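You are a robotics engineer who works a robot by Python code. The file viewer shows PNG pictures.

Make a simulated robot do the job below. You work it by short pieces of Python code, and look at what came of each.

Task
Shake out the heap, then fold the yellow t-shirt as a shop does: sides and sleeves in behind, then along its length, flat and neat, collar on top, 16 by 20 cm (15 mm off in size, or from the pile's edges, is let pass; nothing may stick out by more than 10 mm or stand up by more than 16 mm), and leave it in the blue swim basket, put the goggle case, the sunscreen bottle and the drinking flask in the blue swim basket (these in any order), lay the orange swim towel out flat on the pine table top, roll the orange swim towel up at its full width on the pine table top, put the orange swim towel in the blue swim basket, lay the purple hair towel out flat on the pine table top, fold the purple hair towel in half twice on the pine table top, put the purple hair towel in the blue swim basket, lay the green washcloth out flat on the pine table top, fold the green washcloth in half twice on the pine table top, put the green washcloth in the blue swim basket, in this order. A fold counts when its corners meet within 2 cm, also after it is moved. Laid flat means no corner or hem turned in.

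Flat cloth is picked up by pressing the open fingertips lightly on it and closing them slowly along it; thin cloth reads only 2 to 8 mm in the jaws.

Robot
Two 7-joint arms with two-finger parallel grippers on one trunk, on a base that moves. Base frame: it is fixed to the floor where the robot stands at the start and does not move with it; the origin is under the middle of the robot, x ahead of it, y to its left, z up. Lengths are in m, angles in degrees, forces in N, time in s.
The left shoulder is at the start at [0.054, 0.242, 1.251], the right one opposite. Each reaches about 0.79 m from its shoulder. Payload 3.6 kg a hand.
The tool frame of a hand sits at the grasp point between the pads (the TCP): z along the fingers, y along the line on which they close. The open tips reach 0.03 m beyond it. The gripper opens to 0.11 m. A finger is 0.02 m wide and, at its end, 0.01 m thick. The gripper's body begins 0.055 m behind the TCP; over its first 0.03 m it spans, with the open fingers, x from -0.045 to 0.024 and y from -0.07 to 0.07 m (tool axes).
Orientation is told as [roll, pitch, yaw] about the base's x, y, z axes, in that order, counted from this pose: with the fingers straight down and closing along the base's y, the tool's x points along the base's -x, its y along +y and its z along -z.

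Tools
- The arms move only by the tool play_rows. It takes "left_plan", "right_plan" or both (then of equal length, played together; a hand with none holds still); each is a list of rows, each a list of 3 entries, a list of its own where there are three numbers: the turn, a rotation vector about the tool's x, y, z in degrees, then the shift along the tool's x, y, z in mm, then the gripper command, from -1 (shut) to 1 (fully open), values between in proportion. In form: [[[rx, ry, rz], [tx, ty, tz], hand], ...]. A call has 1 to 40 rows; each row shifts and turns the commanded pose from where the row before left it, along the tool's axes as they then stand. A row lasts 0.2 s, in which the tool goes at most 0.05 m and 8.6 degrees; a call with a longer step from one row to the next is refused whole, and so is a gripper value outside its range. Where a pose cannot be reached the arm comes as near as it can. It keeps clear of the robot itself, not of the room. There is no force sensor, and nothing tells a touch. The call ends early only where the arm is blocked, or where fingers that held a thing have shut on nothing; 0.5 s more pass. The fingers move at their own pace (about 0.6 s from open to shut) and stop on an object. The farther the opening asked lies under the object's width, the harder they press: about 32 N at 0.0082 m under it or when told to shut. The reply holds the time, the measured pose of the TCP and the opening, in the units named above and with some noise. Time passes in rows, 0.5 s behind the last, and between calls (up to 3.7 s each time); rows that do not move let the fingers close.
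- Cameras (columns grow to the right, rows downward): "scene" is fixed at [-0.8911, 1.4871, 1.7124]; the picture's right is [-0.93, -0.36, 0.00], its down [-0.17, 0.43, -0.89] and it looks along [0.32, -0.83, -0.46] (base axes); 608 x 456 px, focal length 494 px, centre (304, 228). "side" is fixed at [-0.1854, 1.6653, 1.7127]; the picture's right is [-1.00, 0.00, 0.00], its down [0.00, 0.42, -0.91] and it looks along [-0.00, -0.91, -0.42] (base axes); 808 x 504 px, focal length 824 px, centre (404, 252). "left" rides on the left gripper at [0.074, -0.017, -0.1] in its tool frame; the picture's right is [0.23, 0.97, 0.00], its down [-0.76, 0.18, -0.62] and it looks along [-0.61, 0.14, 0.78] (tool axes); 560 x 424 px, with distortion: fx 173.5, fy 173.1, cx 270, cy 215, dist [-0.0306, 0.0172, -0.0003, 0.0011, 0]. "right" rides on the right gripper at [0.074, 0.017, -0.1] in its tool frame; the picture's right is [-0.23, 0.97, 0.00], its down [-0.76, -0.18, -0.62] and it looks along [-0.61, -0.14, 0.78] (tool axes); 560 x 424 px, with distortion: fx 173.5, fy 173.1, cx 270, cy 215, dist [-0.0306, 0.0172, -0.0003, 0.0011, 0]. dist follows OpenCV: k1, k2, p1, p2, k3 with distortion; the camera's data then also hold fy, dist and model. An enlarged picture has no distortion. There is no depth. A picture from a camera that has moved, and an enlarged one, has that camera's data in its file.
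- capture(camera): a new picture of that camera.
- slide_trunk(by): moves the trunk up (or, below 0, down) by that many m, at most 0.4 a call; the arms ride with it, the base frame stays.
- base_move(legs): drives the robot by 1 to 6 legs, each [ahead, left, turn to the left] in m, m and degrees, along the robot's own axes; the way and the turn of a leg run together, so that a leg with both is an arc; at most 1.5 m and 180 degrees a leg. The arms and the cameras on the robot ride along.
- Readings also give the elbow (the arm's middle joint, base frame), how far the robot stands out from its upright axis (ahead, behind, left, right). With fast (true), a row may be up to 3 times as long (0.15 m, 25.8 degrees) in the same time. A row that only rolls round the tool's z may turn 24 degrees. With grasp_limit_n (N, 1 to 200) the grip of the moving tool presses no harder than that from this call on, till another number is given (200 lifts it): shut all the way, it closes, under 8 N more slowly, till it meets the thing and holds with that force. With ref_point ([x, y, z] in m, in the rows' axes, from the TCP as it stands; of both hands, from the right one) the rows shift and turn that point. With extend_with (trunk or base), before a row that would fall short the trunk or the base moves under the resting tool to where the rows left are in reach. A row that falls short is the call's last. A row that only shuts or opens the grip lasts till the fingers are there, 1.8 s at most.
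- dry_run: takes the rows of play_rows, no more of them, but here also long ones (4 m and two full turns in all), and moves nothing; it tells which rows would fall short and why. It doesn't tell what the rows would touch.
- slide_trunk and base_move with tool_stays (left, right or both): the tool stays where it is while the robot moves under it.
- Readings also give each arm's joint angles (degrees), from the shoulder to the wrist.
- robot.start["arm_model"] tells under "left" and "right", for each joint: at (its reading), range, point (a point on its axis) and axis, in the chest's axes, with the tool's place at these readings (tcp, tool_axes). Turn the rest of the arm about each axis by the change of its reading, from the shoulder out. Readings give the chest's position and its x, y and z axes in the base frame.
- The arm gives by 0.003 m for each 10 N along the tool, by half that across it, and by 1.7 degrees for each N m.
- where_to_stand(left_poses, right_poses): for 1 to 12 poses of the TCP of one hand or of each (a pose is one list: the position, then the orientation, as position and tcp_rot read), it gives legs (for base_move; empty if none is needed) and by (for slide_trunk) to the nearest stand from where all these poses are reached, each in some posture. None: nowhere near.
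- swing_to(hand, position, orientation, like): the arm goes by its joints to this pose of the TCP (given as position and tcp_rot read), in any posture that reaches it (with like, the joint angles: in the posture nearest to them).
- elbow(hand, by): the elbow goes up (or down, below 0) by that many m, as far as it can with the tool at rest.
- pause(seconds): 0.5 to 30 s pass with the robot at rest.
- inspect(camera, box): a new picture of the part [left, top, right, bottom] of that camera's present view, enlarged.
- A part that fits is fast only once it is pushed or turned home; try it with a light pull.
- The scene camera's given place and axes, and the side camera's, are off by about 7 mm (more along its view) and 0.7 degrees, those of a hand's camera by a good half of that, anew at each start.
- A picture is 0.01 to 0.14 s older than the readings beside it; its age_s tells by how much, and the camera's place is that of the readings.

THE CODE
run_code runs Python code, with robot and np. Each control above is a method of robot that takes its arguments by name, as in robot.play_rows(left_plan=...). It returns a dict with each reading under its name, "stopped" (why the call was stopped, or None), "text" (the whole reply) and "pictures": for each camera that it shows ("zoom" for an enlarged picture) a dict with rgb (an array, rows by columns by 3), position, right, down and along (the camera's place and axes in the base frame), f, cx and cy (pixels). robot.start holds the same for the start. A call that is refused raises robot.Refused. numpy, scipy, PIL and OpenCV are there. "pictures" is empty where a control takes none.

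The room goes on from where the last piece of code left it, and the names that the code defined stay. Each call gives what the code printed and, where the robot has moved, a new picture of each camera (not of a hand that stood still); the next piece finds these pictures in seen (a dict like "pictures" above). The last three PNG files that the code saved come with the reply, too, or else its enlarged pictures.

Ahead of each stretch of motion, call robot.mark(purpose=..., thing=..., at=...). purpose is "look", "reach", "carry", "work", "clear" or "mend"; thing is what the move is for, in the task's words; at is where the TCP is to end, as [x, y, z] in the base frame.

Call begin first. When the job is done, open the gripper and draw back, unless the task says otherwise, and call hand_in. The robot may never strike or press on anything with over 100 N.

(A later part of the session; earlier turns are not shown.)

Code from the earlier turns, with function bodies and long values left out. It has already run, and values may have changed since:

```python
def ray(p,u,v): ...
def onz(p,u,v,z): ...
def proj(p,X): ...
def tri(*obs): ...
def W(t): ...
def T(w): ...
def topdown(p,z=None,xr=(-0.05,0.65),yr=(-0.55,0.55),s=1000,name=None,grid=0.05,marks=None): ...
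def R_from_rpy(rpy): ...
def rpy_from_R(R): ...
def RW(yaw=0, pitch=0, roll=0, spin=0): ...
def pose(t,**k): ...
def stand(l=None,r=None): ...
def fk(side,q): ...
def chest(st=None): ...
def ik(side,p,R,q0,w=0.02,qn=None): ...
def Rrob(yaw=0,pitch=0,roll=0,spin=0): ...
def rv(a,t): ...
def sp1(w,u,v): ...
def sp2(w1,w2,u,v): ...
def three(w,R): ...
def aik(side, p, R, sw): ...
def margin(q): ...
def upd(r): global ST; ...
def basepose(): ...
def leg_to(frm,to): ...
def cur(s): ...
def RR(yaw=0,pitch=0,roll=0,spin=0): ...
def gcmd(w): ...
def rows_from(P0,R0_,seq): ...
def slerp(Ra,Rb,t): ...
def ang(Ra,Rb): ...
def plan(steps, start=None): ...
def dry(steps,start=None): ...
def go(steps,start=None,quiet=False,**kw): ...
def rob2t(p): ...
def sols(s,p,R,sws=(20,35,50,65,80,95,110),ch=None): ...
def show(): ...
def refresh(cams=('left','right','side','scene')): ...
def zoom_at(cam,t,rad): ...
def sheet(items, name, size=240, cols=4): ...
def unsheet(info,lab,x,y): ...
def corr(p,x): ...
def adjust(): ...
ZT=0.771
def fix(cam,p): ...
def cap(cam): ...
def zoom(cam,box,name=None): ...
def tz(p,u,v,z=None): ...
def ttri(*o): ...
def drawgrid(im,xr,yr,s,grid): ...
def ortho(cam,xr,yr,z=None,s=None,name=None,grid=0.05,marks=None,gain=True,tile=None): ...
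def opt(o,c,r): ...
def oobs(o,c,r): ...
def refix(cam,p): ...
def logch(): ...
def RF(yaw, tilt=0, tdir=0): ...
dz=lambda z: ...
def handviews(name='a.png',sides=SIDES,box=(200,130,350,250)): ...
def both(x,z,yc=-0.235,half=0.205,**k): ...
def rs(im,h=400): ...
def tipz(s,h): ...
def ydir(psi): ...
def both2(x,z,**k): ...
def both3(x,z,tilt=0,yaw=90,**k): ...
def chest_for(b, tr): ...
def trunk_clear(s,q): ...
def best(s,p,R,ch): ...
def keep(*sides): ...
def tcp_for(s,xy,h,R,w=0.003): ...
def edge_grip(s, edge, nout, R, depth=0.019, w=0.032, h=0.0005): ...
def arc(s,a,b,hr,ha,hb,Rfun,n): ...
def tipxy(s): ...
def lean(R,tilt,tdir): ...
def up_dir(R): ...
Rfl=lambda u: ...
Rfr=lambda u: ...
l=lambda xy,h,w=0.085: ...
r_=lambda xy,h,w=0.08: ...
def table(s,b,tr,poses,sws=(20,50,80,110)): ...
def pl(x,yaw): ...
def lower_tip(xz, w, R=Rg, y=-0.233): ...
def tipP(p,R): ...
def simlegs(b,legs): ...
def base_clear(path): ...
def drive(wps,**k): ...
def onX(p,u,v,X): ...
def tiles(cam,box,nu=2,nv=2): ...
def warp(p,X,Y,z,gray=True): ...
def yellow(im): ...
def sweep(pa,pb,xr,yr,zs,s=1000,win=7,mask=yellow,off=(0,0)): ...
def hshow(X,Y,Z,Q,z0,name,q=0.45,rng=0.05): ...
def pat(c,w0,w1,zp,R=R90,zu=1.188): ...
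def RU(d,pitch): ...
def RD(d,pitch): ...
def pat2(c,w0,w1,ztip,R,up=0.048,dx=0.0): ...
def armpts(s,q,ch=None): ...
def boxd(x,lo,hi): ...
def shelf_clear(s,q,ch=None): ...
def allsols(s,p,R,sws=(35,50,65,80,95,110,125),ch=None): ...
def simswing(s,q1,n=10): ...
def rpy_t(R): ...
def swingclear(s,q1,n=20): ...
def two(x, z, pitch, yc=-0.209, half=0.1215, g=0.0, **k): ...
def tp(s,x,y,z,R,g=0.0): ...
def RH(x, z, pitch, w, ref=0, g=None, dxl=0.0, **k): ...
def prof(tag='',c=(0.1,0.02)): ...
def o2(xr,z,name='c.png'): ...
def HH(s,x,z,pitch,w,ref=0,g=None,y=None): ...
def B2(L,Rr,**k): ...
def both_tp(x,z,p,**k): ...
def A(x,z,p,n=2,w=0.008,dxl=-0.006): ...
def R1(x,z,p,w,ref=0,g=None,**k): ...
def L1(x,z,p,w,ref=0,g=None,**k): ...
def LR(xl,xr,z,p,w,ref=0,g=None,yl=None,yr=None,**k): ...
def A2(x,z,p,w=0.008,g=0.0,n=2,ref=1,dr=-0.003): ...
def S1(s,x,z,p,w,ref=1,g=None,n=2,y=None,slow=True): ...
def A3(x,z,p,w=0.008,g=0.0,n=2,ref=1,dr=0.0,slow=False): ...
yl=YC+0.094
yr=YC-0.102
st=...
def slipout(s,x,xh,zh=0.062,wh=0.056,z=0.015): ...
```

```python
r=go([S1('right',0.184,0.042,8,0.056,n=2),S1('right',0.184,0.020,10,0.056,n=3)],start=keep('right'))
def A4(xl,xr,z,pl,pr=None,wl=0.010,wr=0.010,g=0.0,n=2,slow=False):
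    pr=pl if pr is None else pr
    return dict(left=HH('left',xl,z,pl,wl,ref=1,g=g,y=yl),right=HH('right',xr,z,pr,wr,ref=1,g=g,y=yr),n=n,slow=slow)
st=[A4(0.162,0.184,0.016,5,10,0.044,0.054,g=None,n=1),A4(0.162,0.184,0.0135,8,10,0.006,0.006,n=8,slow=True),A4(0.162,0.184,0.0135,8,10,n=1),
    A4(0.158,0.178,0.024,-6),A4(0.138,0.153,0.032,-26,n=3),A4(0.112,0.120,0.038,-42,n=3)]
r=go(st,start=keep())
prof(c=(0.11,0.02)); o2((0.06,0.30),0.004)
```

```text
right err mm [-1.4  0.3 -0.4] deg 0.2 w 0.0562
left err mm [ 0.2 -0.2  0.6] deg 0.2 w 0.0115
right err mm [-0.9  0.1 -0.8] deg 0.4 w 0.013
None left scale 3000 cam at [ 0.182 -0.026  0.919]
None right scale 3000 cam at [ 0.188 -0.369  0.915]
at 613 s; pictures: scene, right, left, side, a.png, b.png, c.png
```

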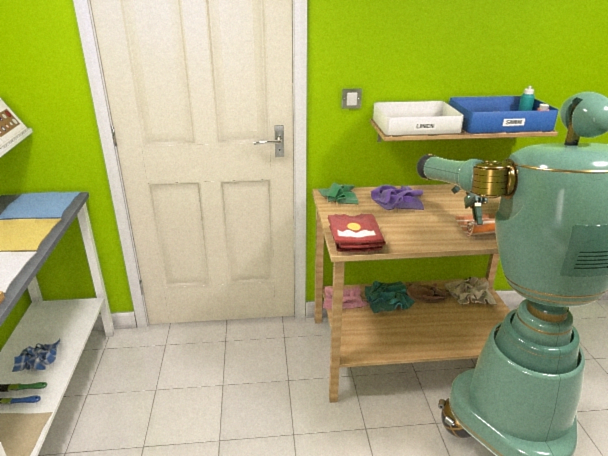

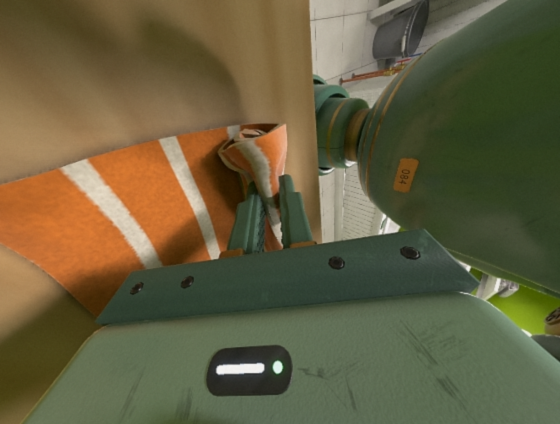

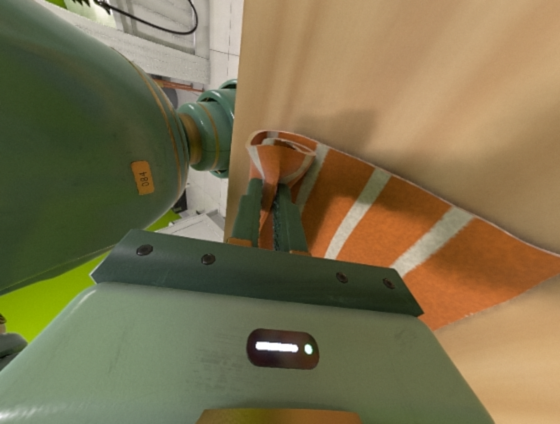

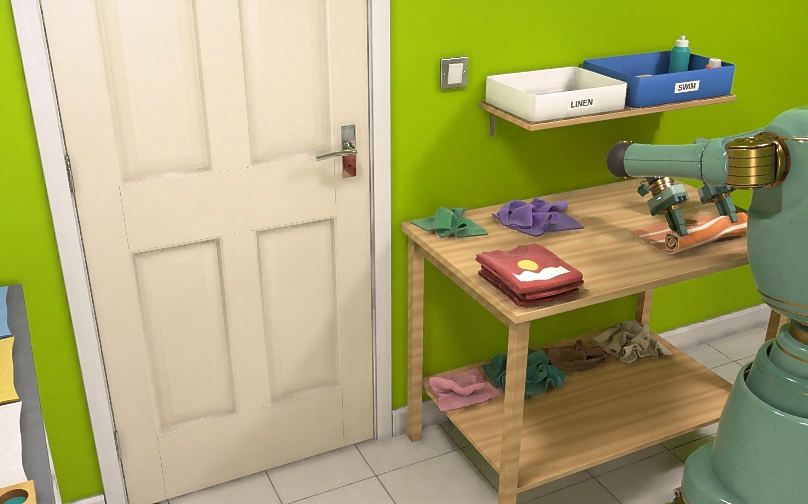

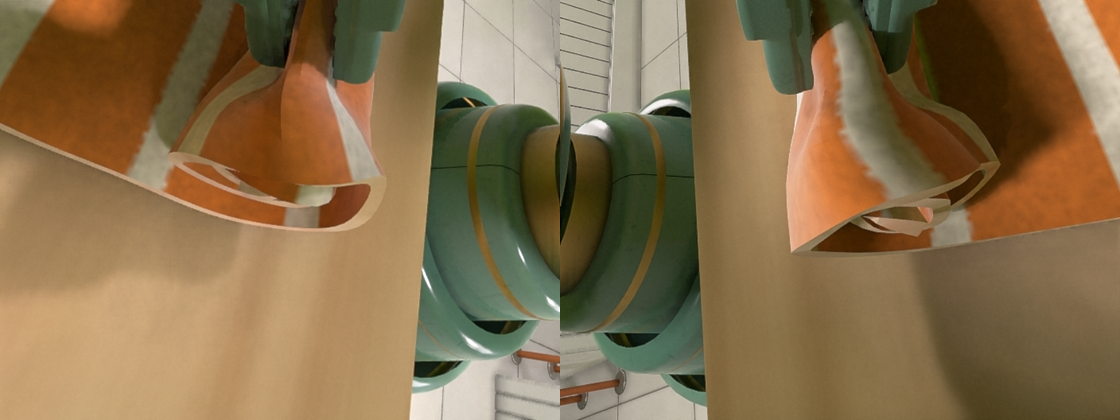

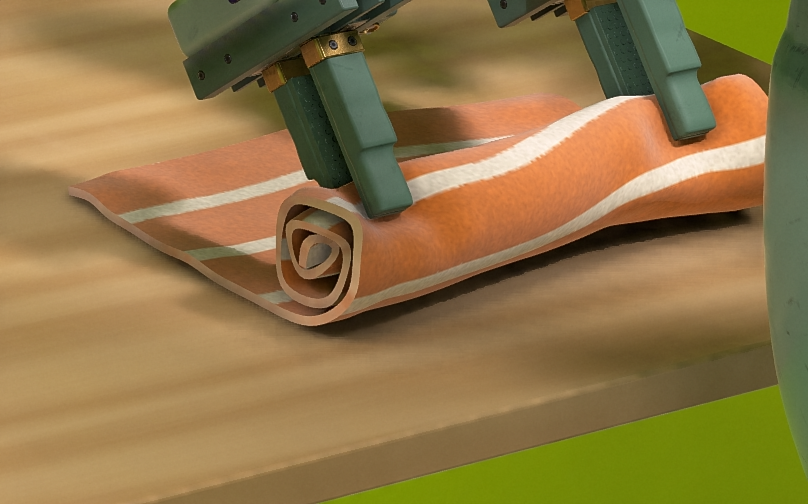

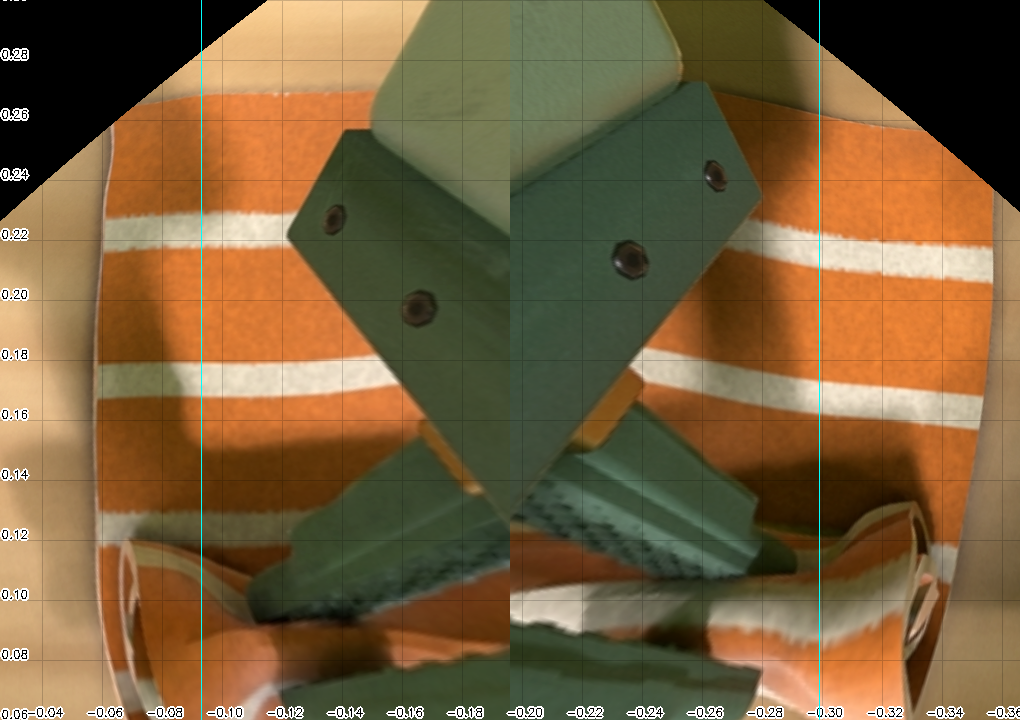

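```python
st=[A4(0.128,0.139,0.037,-43),A4(0.146,0.160,0.029,-44),A4(0.159,0.175,0.017,-44)]
r=go(st,start=keep())
prof(c=(0.14,0.02))
```

```text
left err mm [-0.6 -0.2  1.3] deg 0.2 w 0.0115
right err mm [-1.4  0.3  0.7] deg 0.4 w 0.013
at 615 s; pictures: scene, right, left, side, a.png, b.png
```

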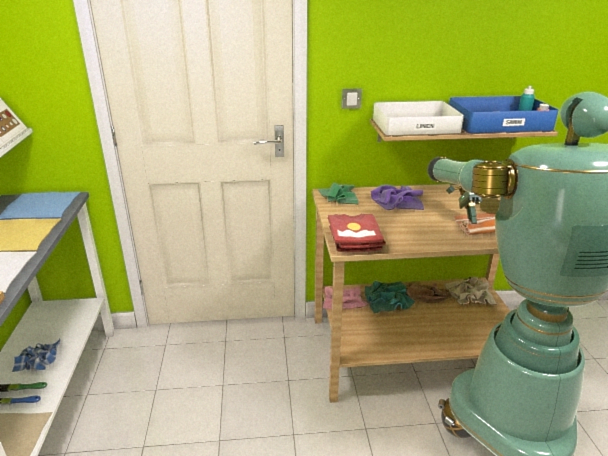

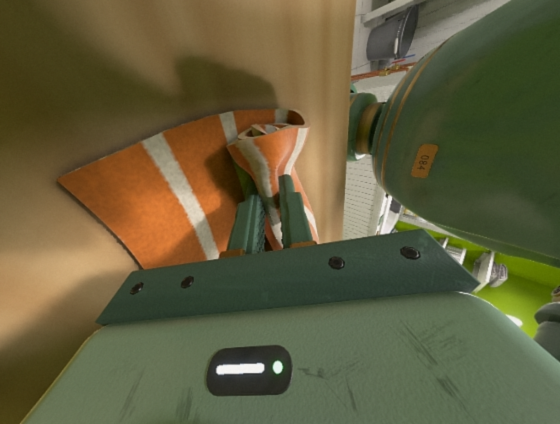

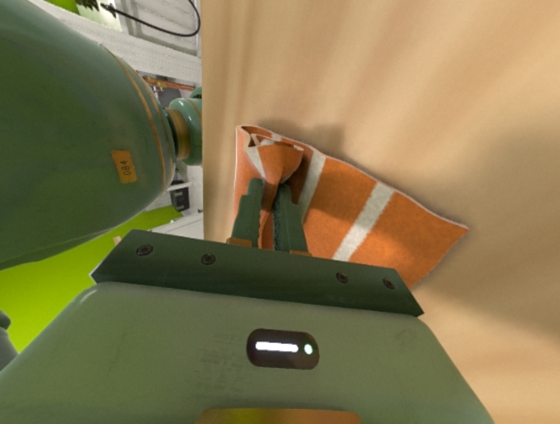

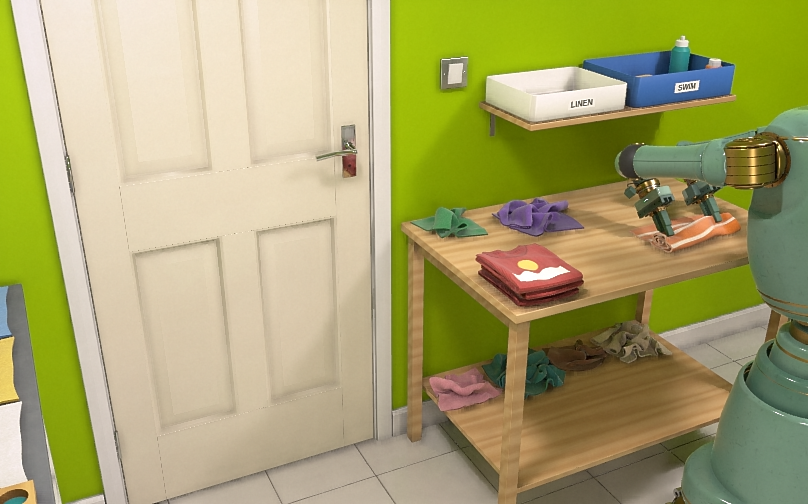

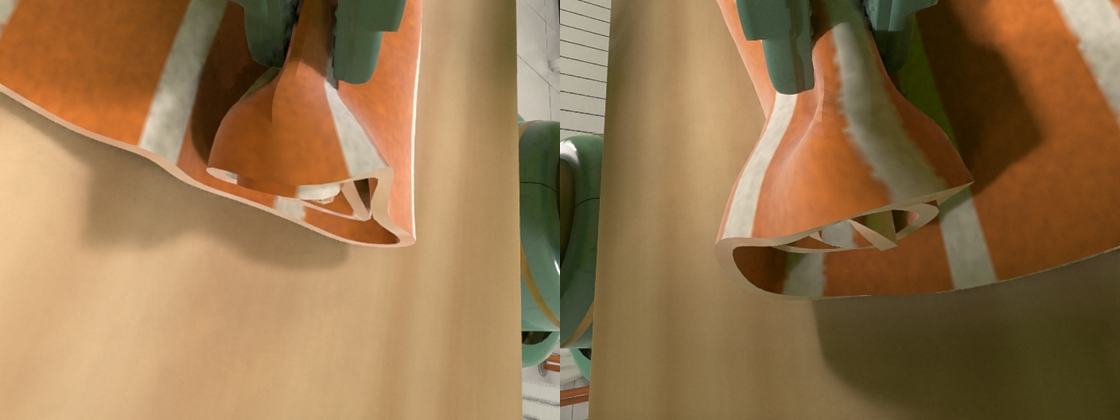

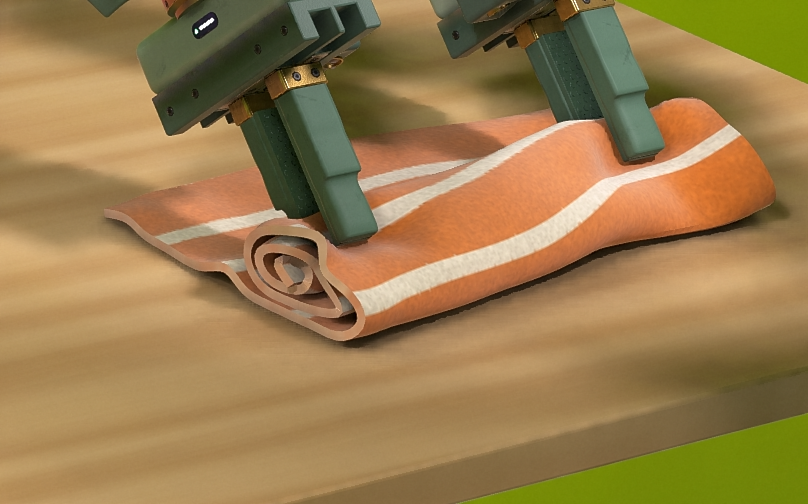

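```python
def slipout(s,x,xh,zh=0.066,wh=0.06,z=0.017):
    return [S1(s,x-0.002,z+0.009,-44,0.032,ref=0,n=2),S1(s,x+0.026,z+0.026,-42,0.034,ref=0,n=3),S1(s,x+0.024,zh,-22,0.042,n=3),S1(s,xh,zh,6,wh,n=4)]
r=go(slipout('left',0.159,0.155),start=keep('left'))
refresh(); prof(c=(0.14,0.015)); o2((0.07,0.29),0.02)
```

```text
left err mm [-0.3  0.3  0. ] deg 0.2 w 0.0601
None left scale 3000 cam at [ 0.094 -0.025  0.96 ]
None right scale 3000 cam at [ 0.247 -0.368  0.892]
at 618 s; pictures: scene, left, side, a.png, b.png, c.png
```

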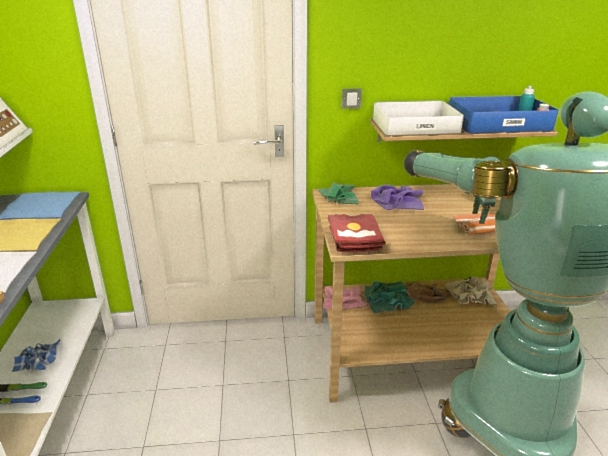

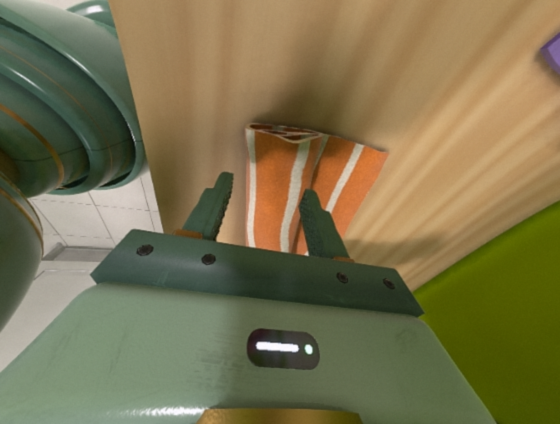

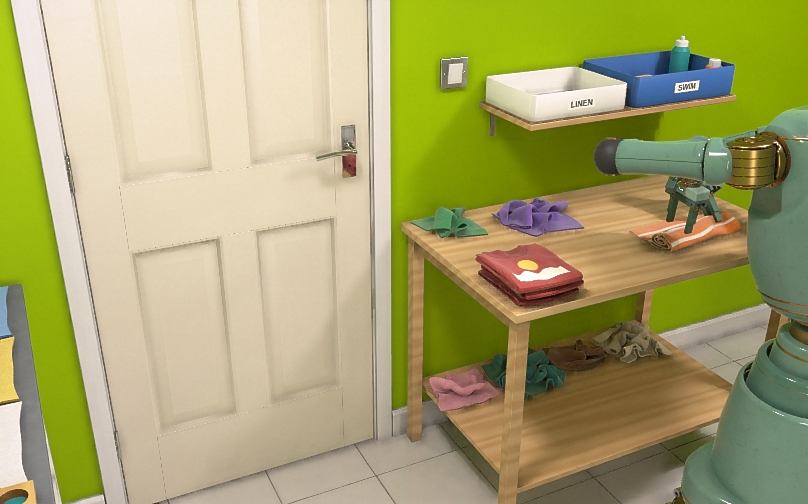

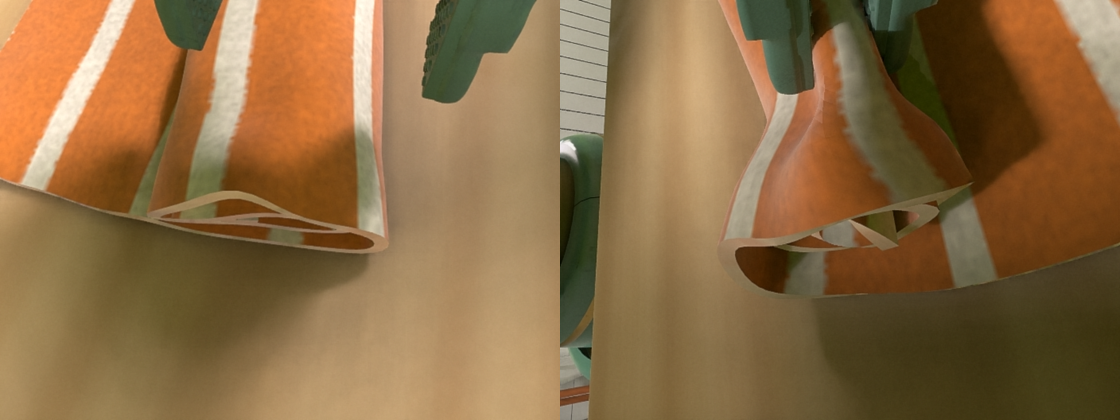

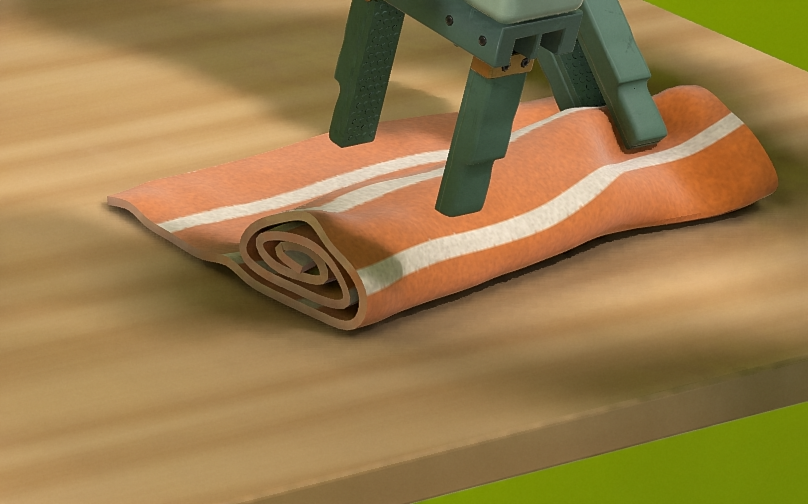

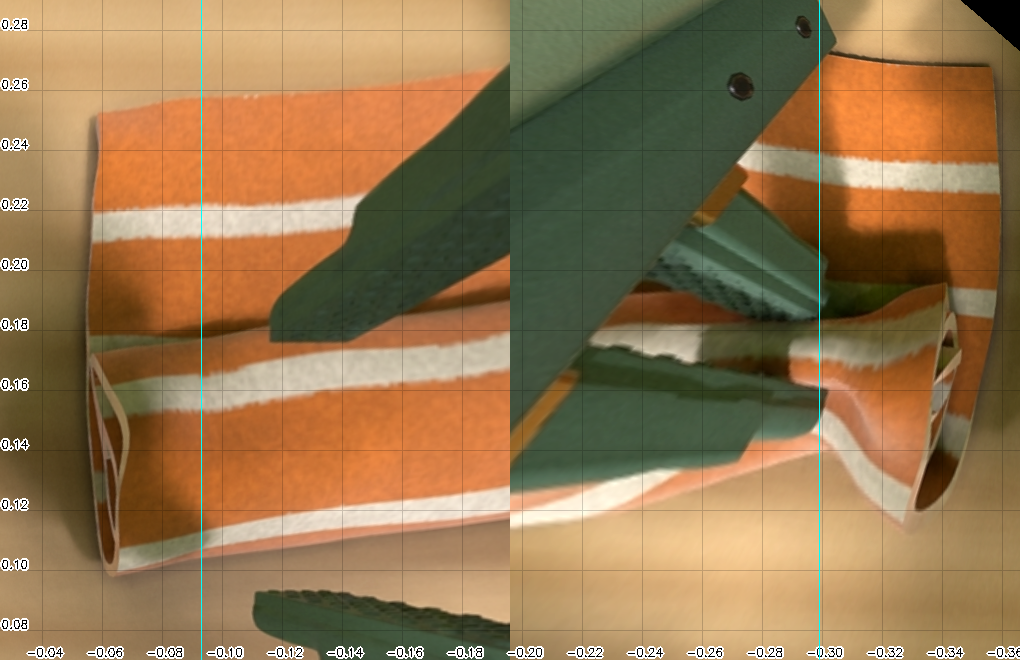

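```python
yl=-0.106
r=go([S1('left',0.148,0.046,11,0.054,n=2),S1('left',0.148,0.022,14,0.054,n=3)],start=keep('left'))
yr_old=yr
st=slipout('right',0.175,0.168)
yr=-0.300
r=go(st,start=keep('right'))
refresh(); prof(c=(0.15,0.015)); o2((0.07,0.29),0.02)
```

```text
left err mm [-0.3 -0.2  0.7] deg 0.5 w 0.0544
right err mm [-0.9  0.4 -0.9] deg 0.4 w 0.0601
None left scale 3000 cam at [ 0.073 -0.03   0.908]
None right scale 3000 cam at [ 0.109 -0.368  0.956]
at 622 s; pictures: scene, right, left, side, a.png, b.png, c.png
```

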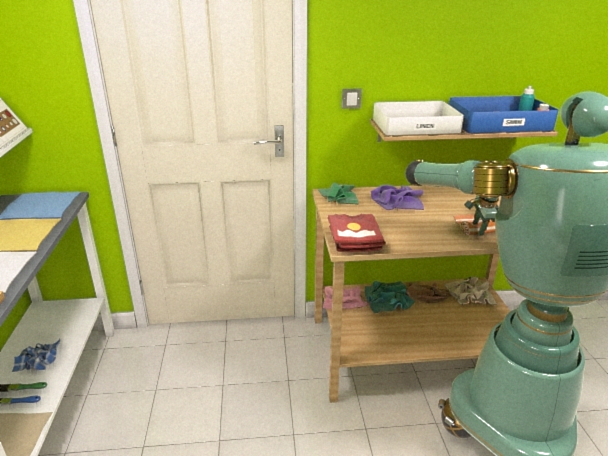

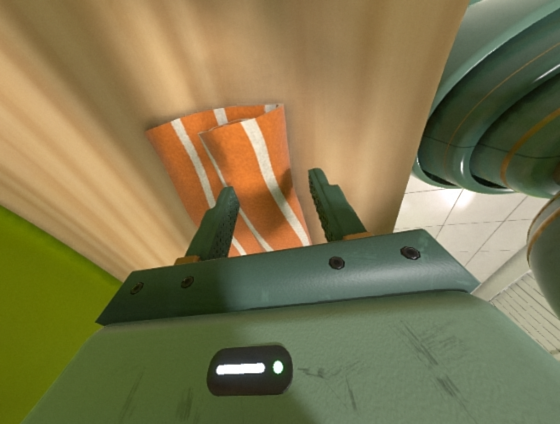

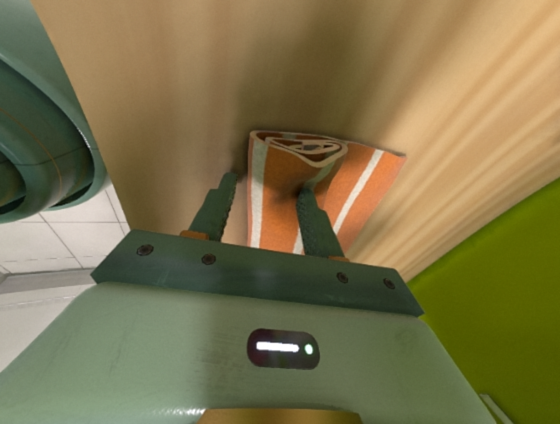

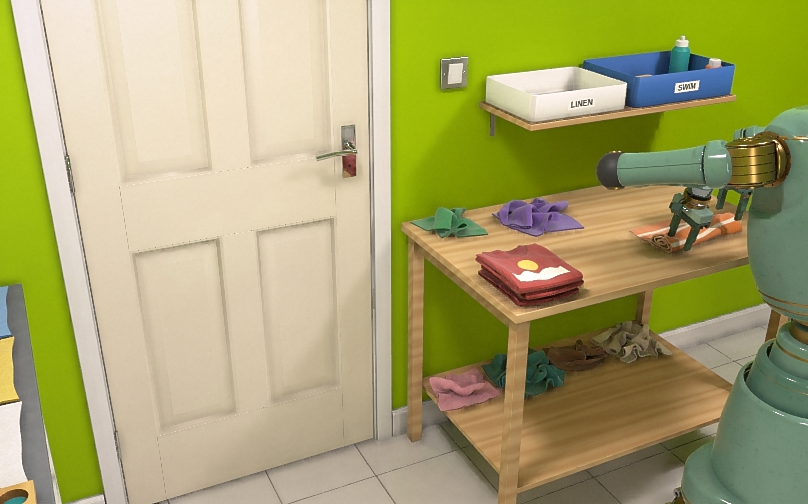

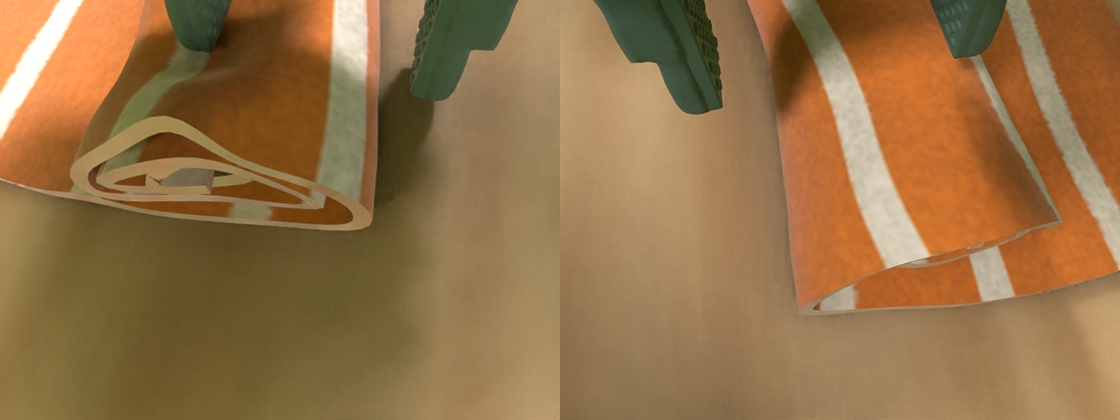

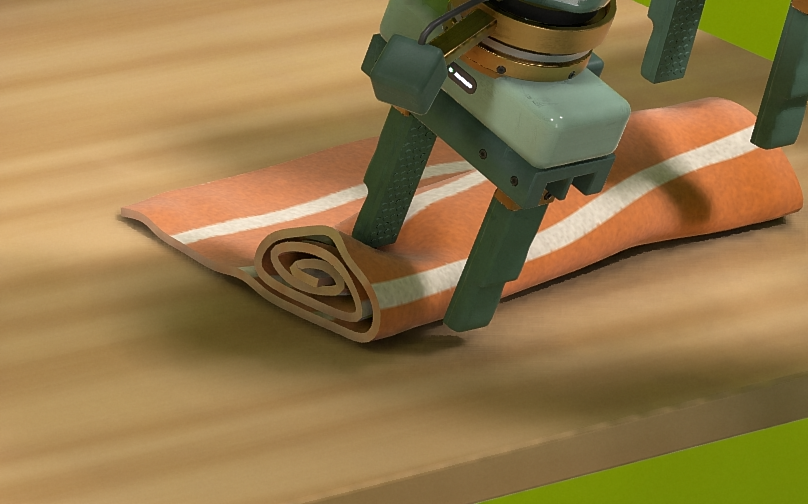

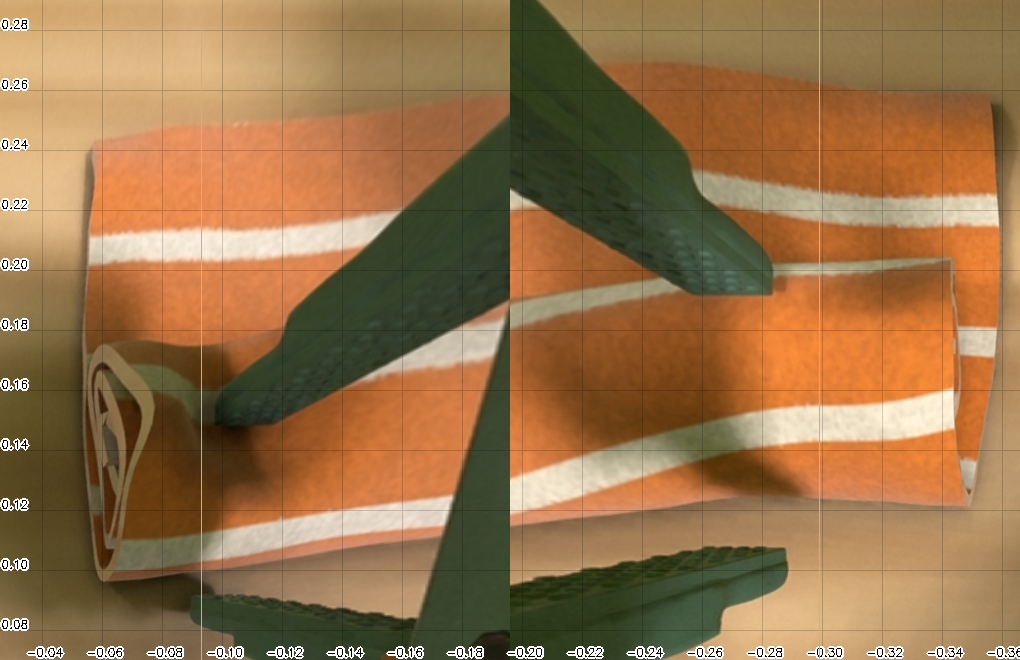

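```python
r=go([S1('right',0.171,0.046,11,0.058,n=2),S1('right',0.171,0.022,14,0.058,n=3)],start=keep('right'))
st=[A4(0.148,0.171,0.0185,14,14,0.054,0.058,g=None,n=1),A4(0.148,0.171,0.0155,13,13,0.007,0.007,n=8,slow=True),A4(0.148,0.171,0.0155,13,13,n=1),
    A4(0.146,0.163,0.026,-4),A4(0.137,0.146,0.034,-26,n=3),A4(0.128,0.131,0.041,-42,n=2),A4(0.146,0.148,0.040,-43),A4(0.166,0.167,0.032,-44)]
r=go(st,start=keep())
prof(c=(0.15,0.02))
```

```text
right err mm [-1.1  1.1  0.9] deg 0.3 w 0.0572
left err mm [ 0.2 -0.3  0.5] deg 0.2 w 0.0079
right err mm [-0.9  0.2 -0.1] deg 0.0 w 0.0094
at 628 s; pictures: scene, right, left, side, a.png, b.png
```

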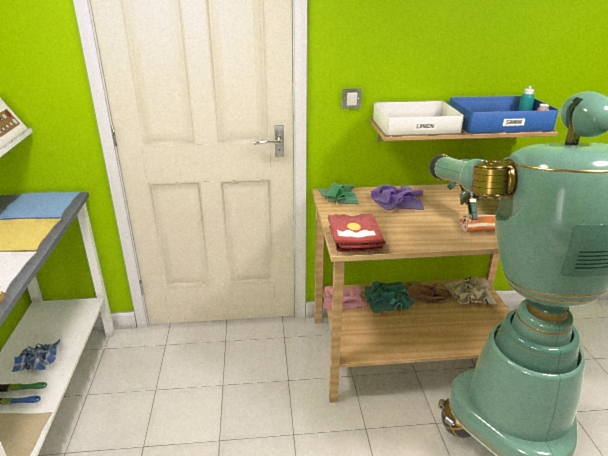

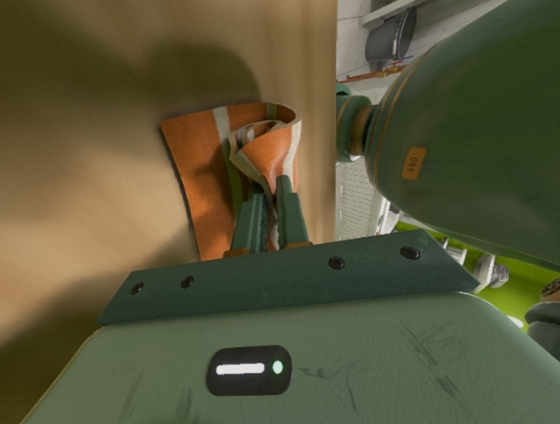

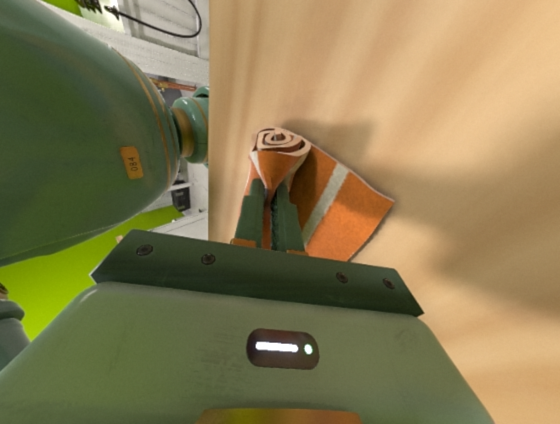

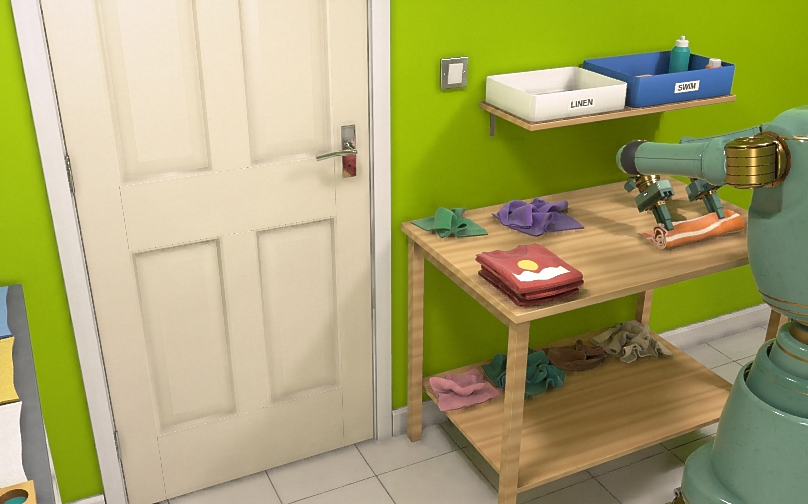

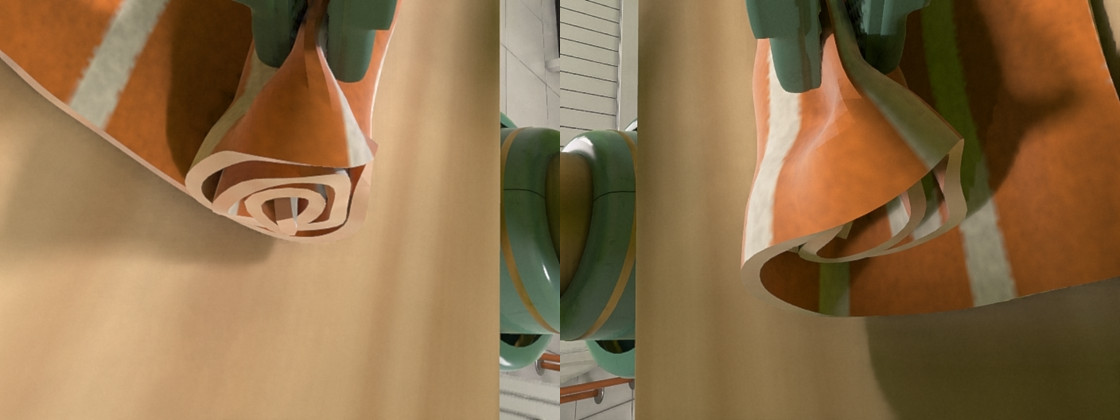

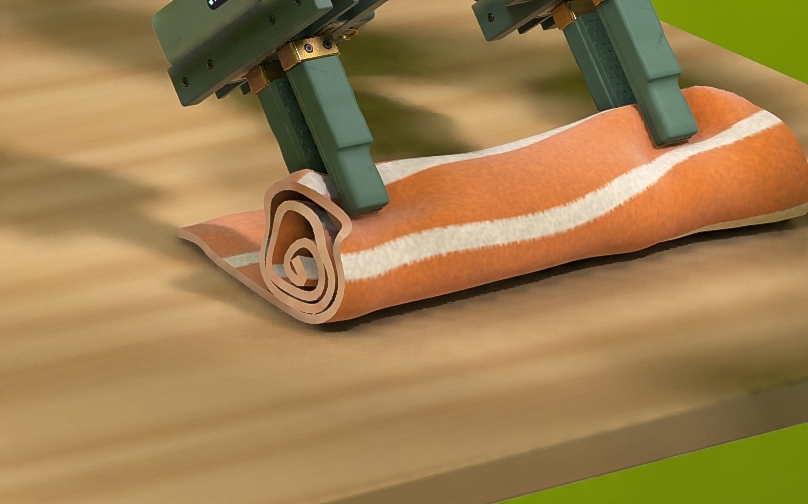

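```python
refresh()
ortho('left',(0.08,0.28),(-0.18,-0.02),z=ZT+0.004,name='a.png',grid=0.02)
ortho('right',(0.08,0.28),(-0.40,-0.24),z=ZT+0.004,name='b.png',grid=0.02)
```

```text
a.png left scale 4000 cam at [ 0.24  -0.03   0.911]
b.png right scale 4000 cam at [ 0.239 -0.37   0.908]
at 628 s; pictures: a.png, b.png
```

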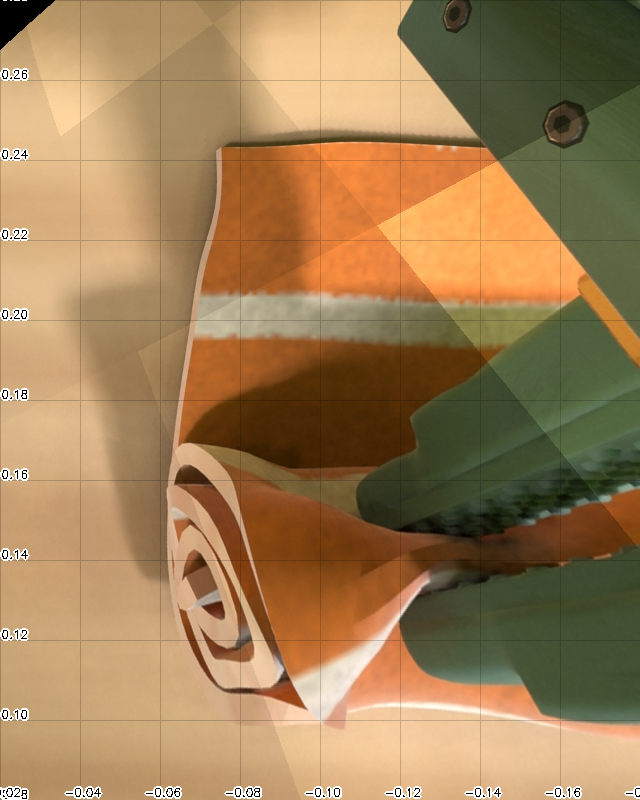

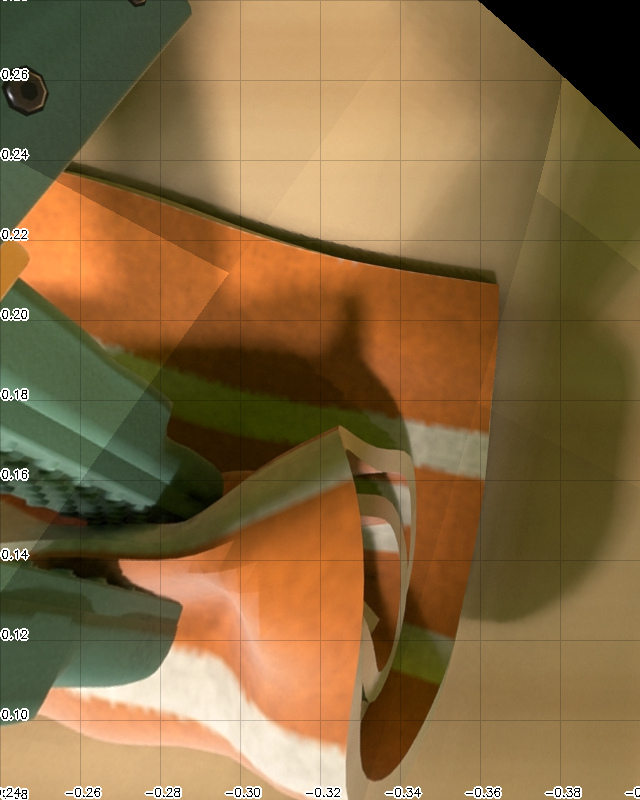

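```python
yl-=0.008; yr-=0.009
r=go([A4(0.184,0.181,0.019,-44,n=3)],start=keep())
r=go(slipout('left',0.184,0.18,z=0.019),start=keep('left'))
refresh(); prof(c=(0.16,0.015)); o2((0.07,0.29),0.02)
```

```text
left err mm [-0.2 -0.2  0.9] deg 0.1 w 0.0083
right err mm [-1.2  0.7  0.4] deg 0.3 w 0.0097
left err mm [-0.2 -0.2 -0.3] deg 0.5 w 0.0601
None left scale 3000 cam at [ 0.119 -0.038  0.96 ]
None right scale 3000 cam at [ 0.254 -0.379  0.894]
at 632 s; pictures: scene, right, left, side, a.png, b.png, c.png
```

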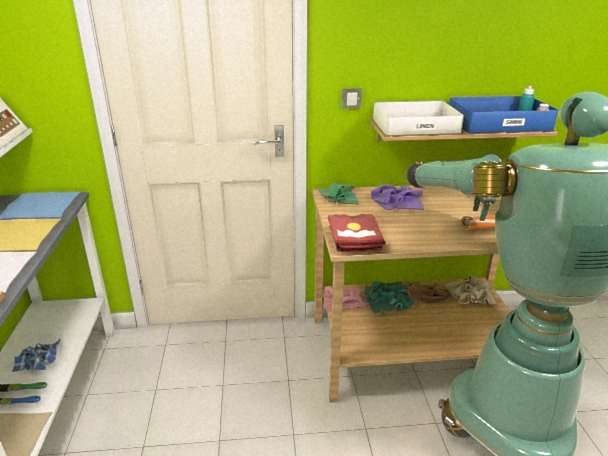

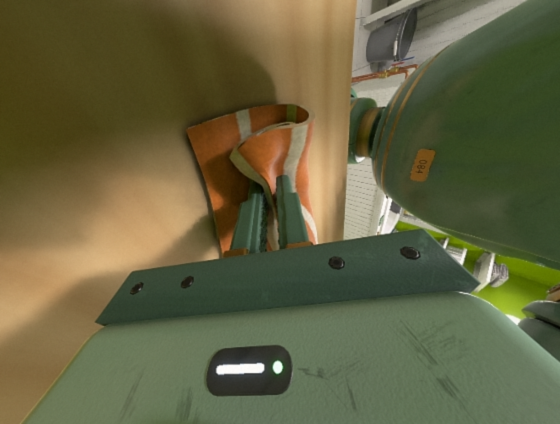

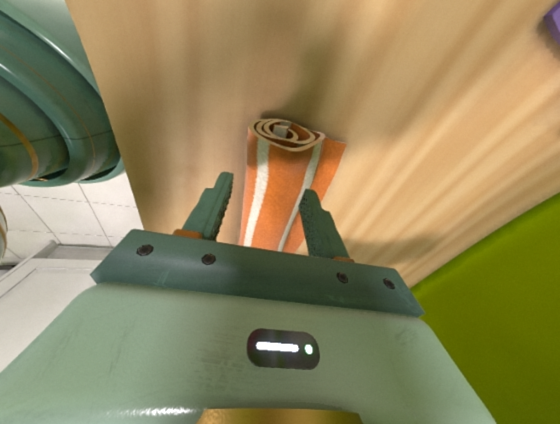

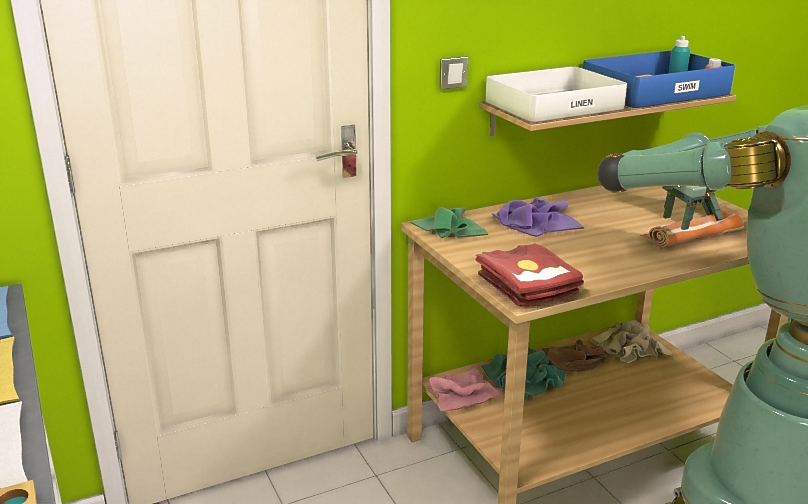

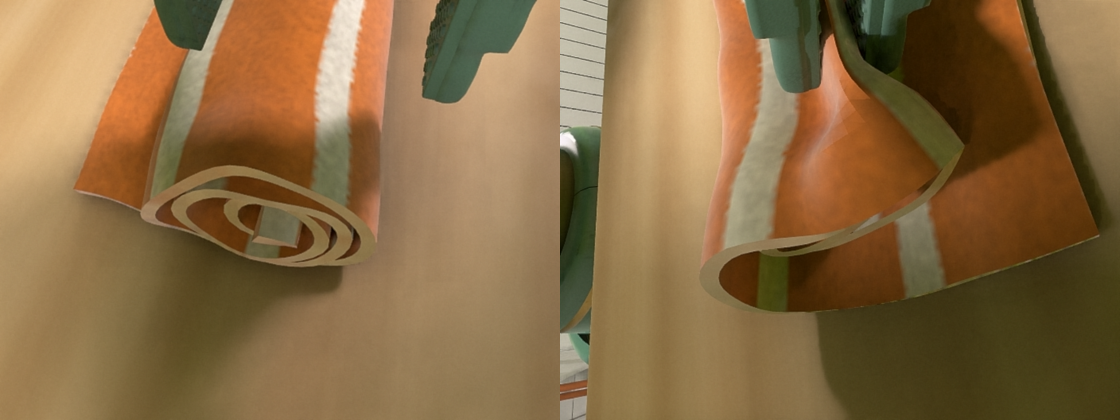

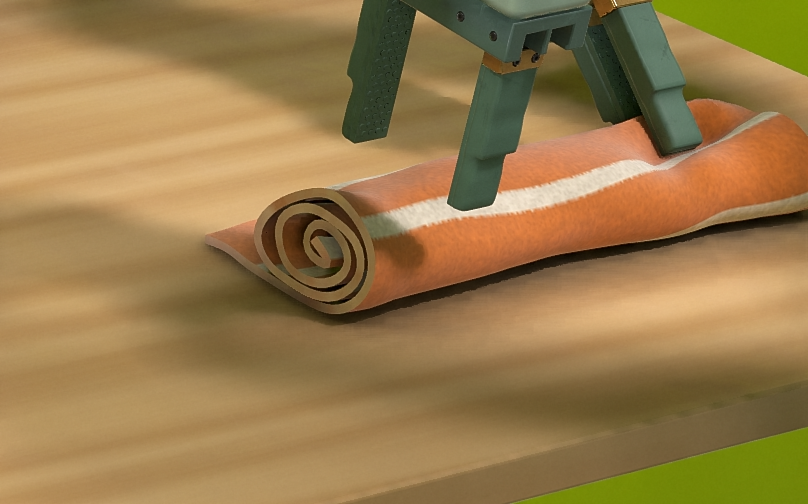

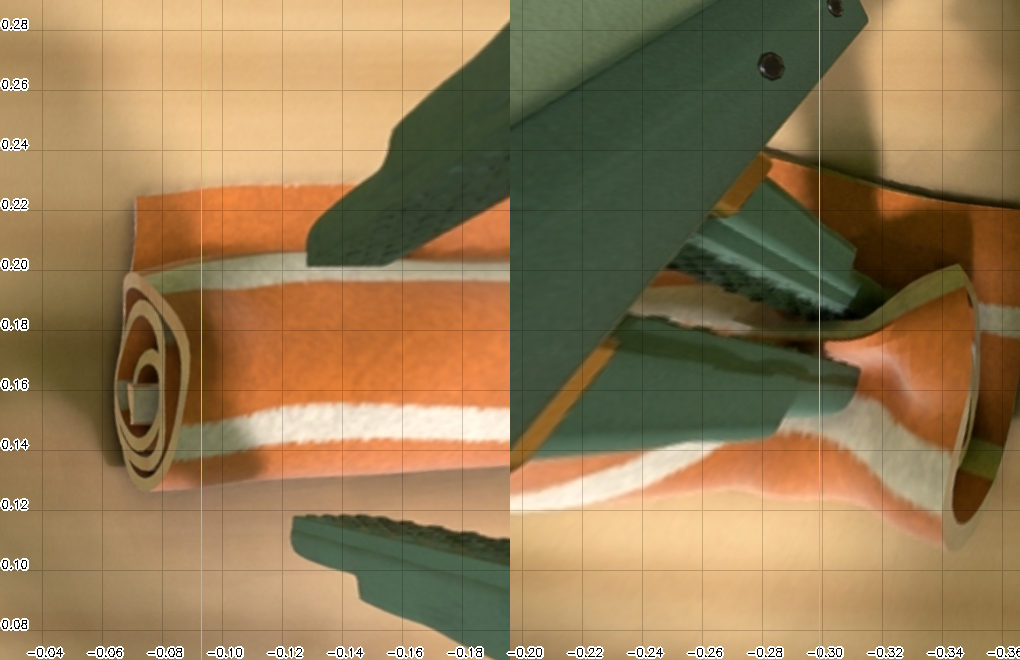

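```python
yl=-0.116
r=go([S1('left',0.177,0.050,11,0.056,n=2),S1('left',0.177,0.024,15,0.056,n=3)],start=keep('left'))
st=slipout('right',0.181,0.174,z=0.019)
r=go(st,start=keep('right'))
refresh(); prof(c=(0.16,0.015)); o2((0.07,0.29),0.02)
```

```text
left err mm [-0.7  0.1  0.7] deg 0.1 w 0.0572
right err mm [-0.7 -0.7 -0.2] deg 0.6 w 0.0598
None left scale 3000 cam at [ 0.1   -0.04   0.908]
None right scale 3000 cam at [ 0.115 -0.379  0.956]
at 637 s; pictures: scene, right, left, side, a.png, b.png, c.png
```

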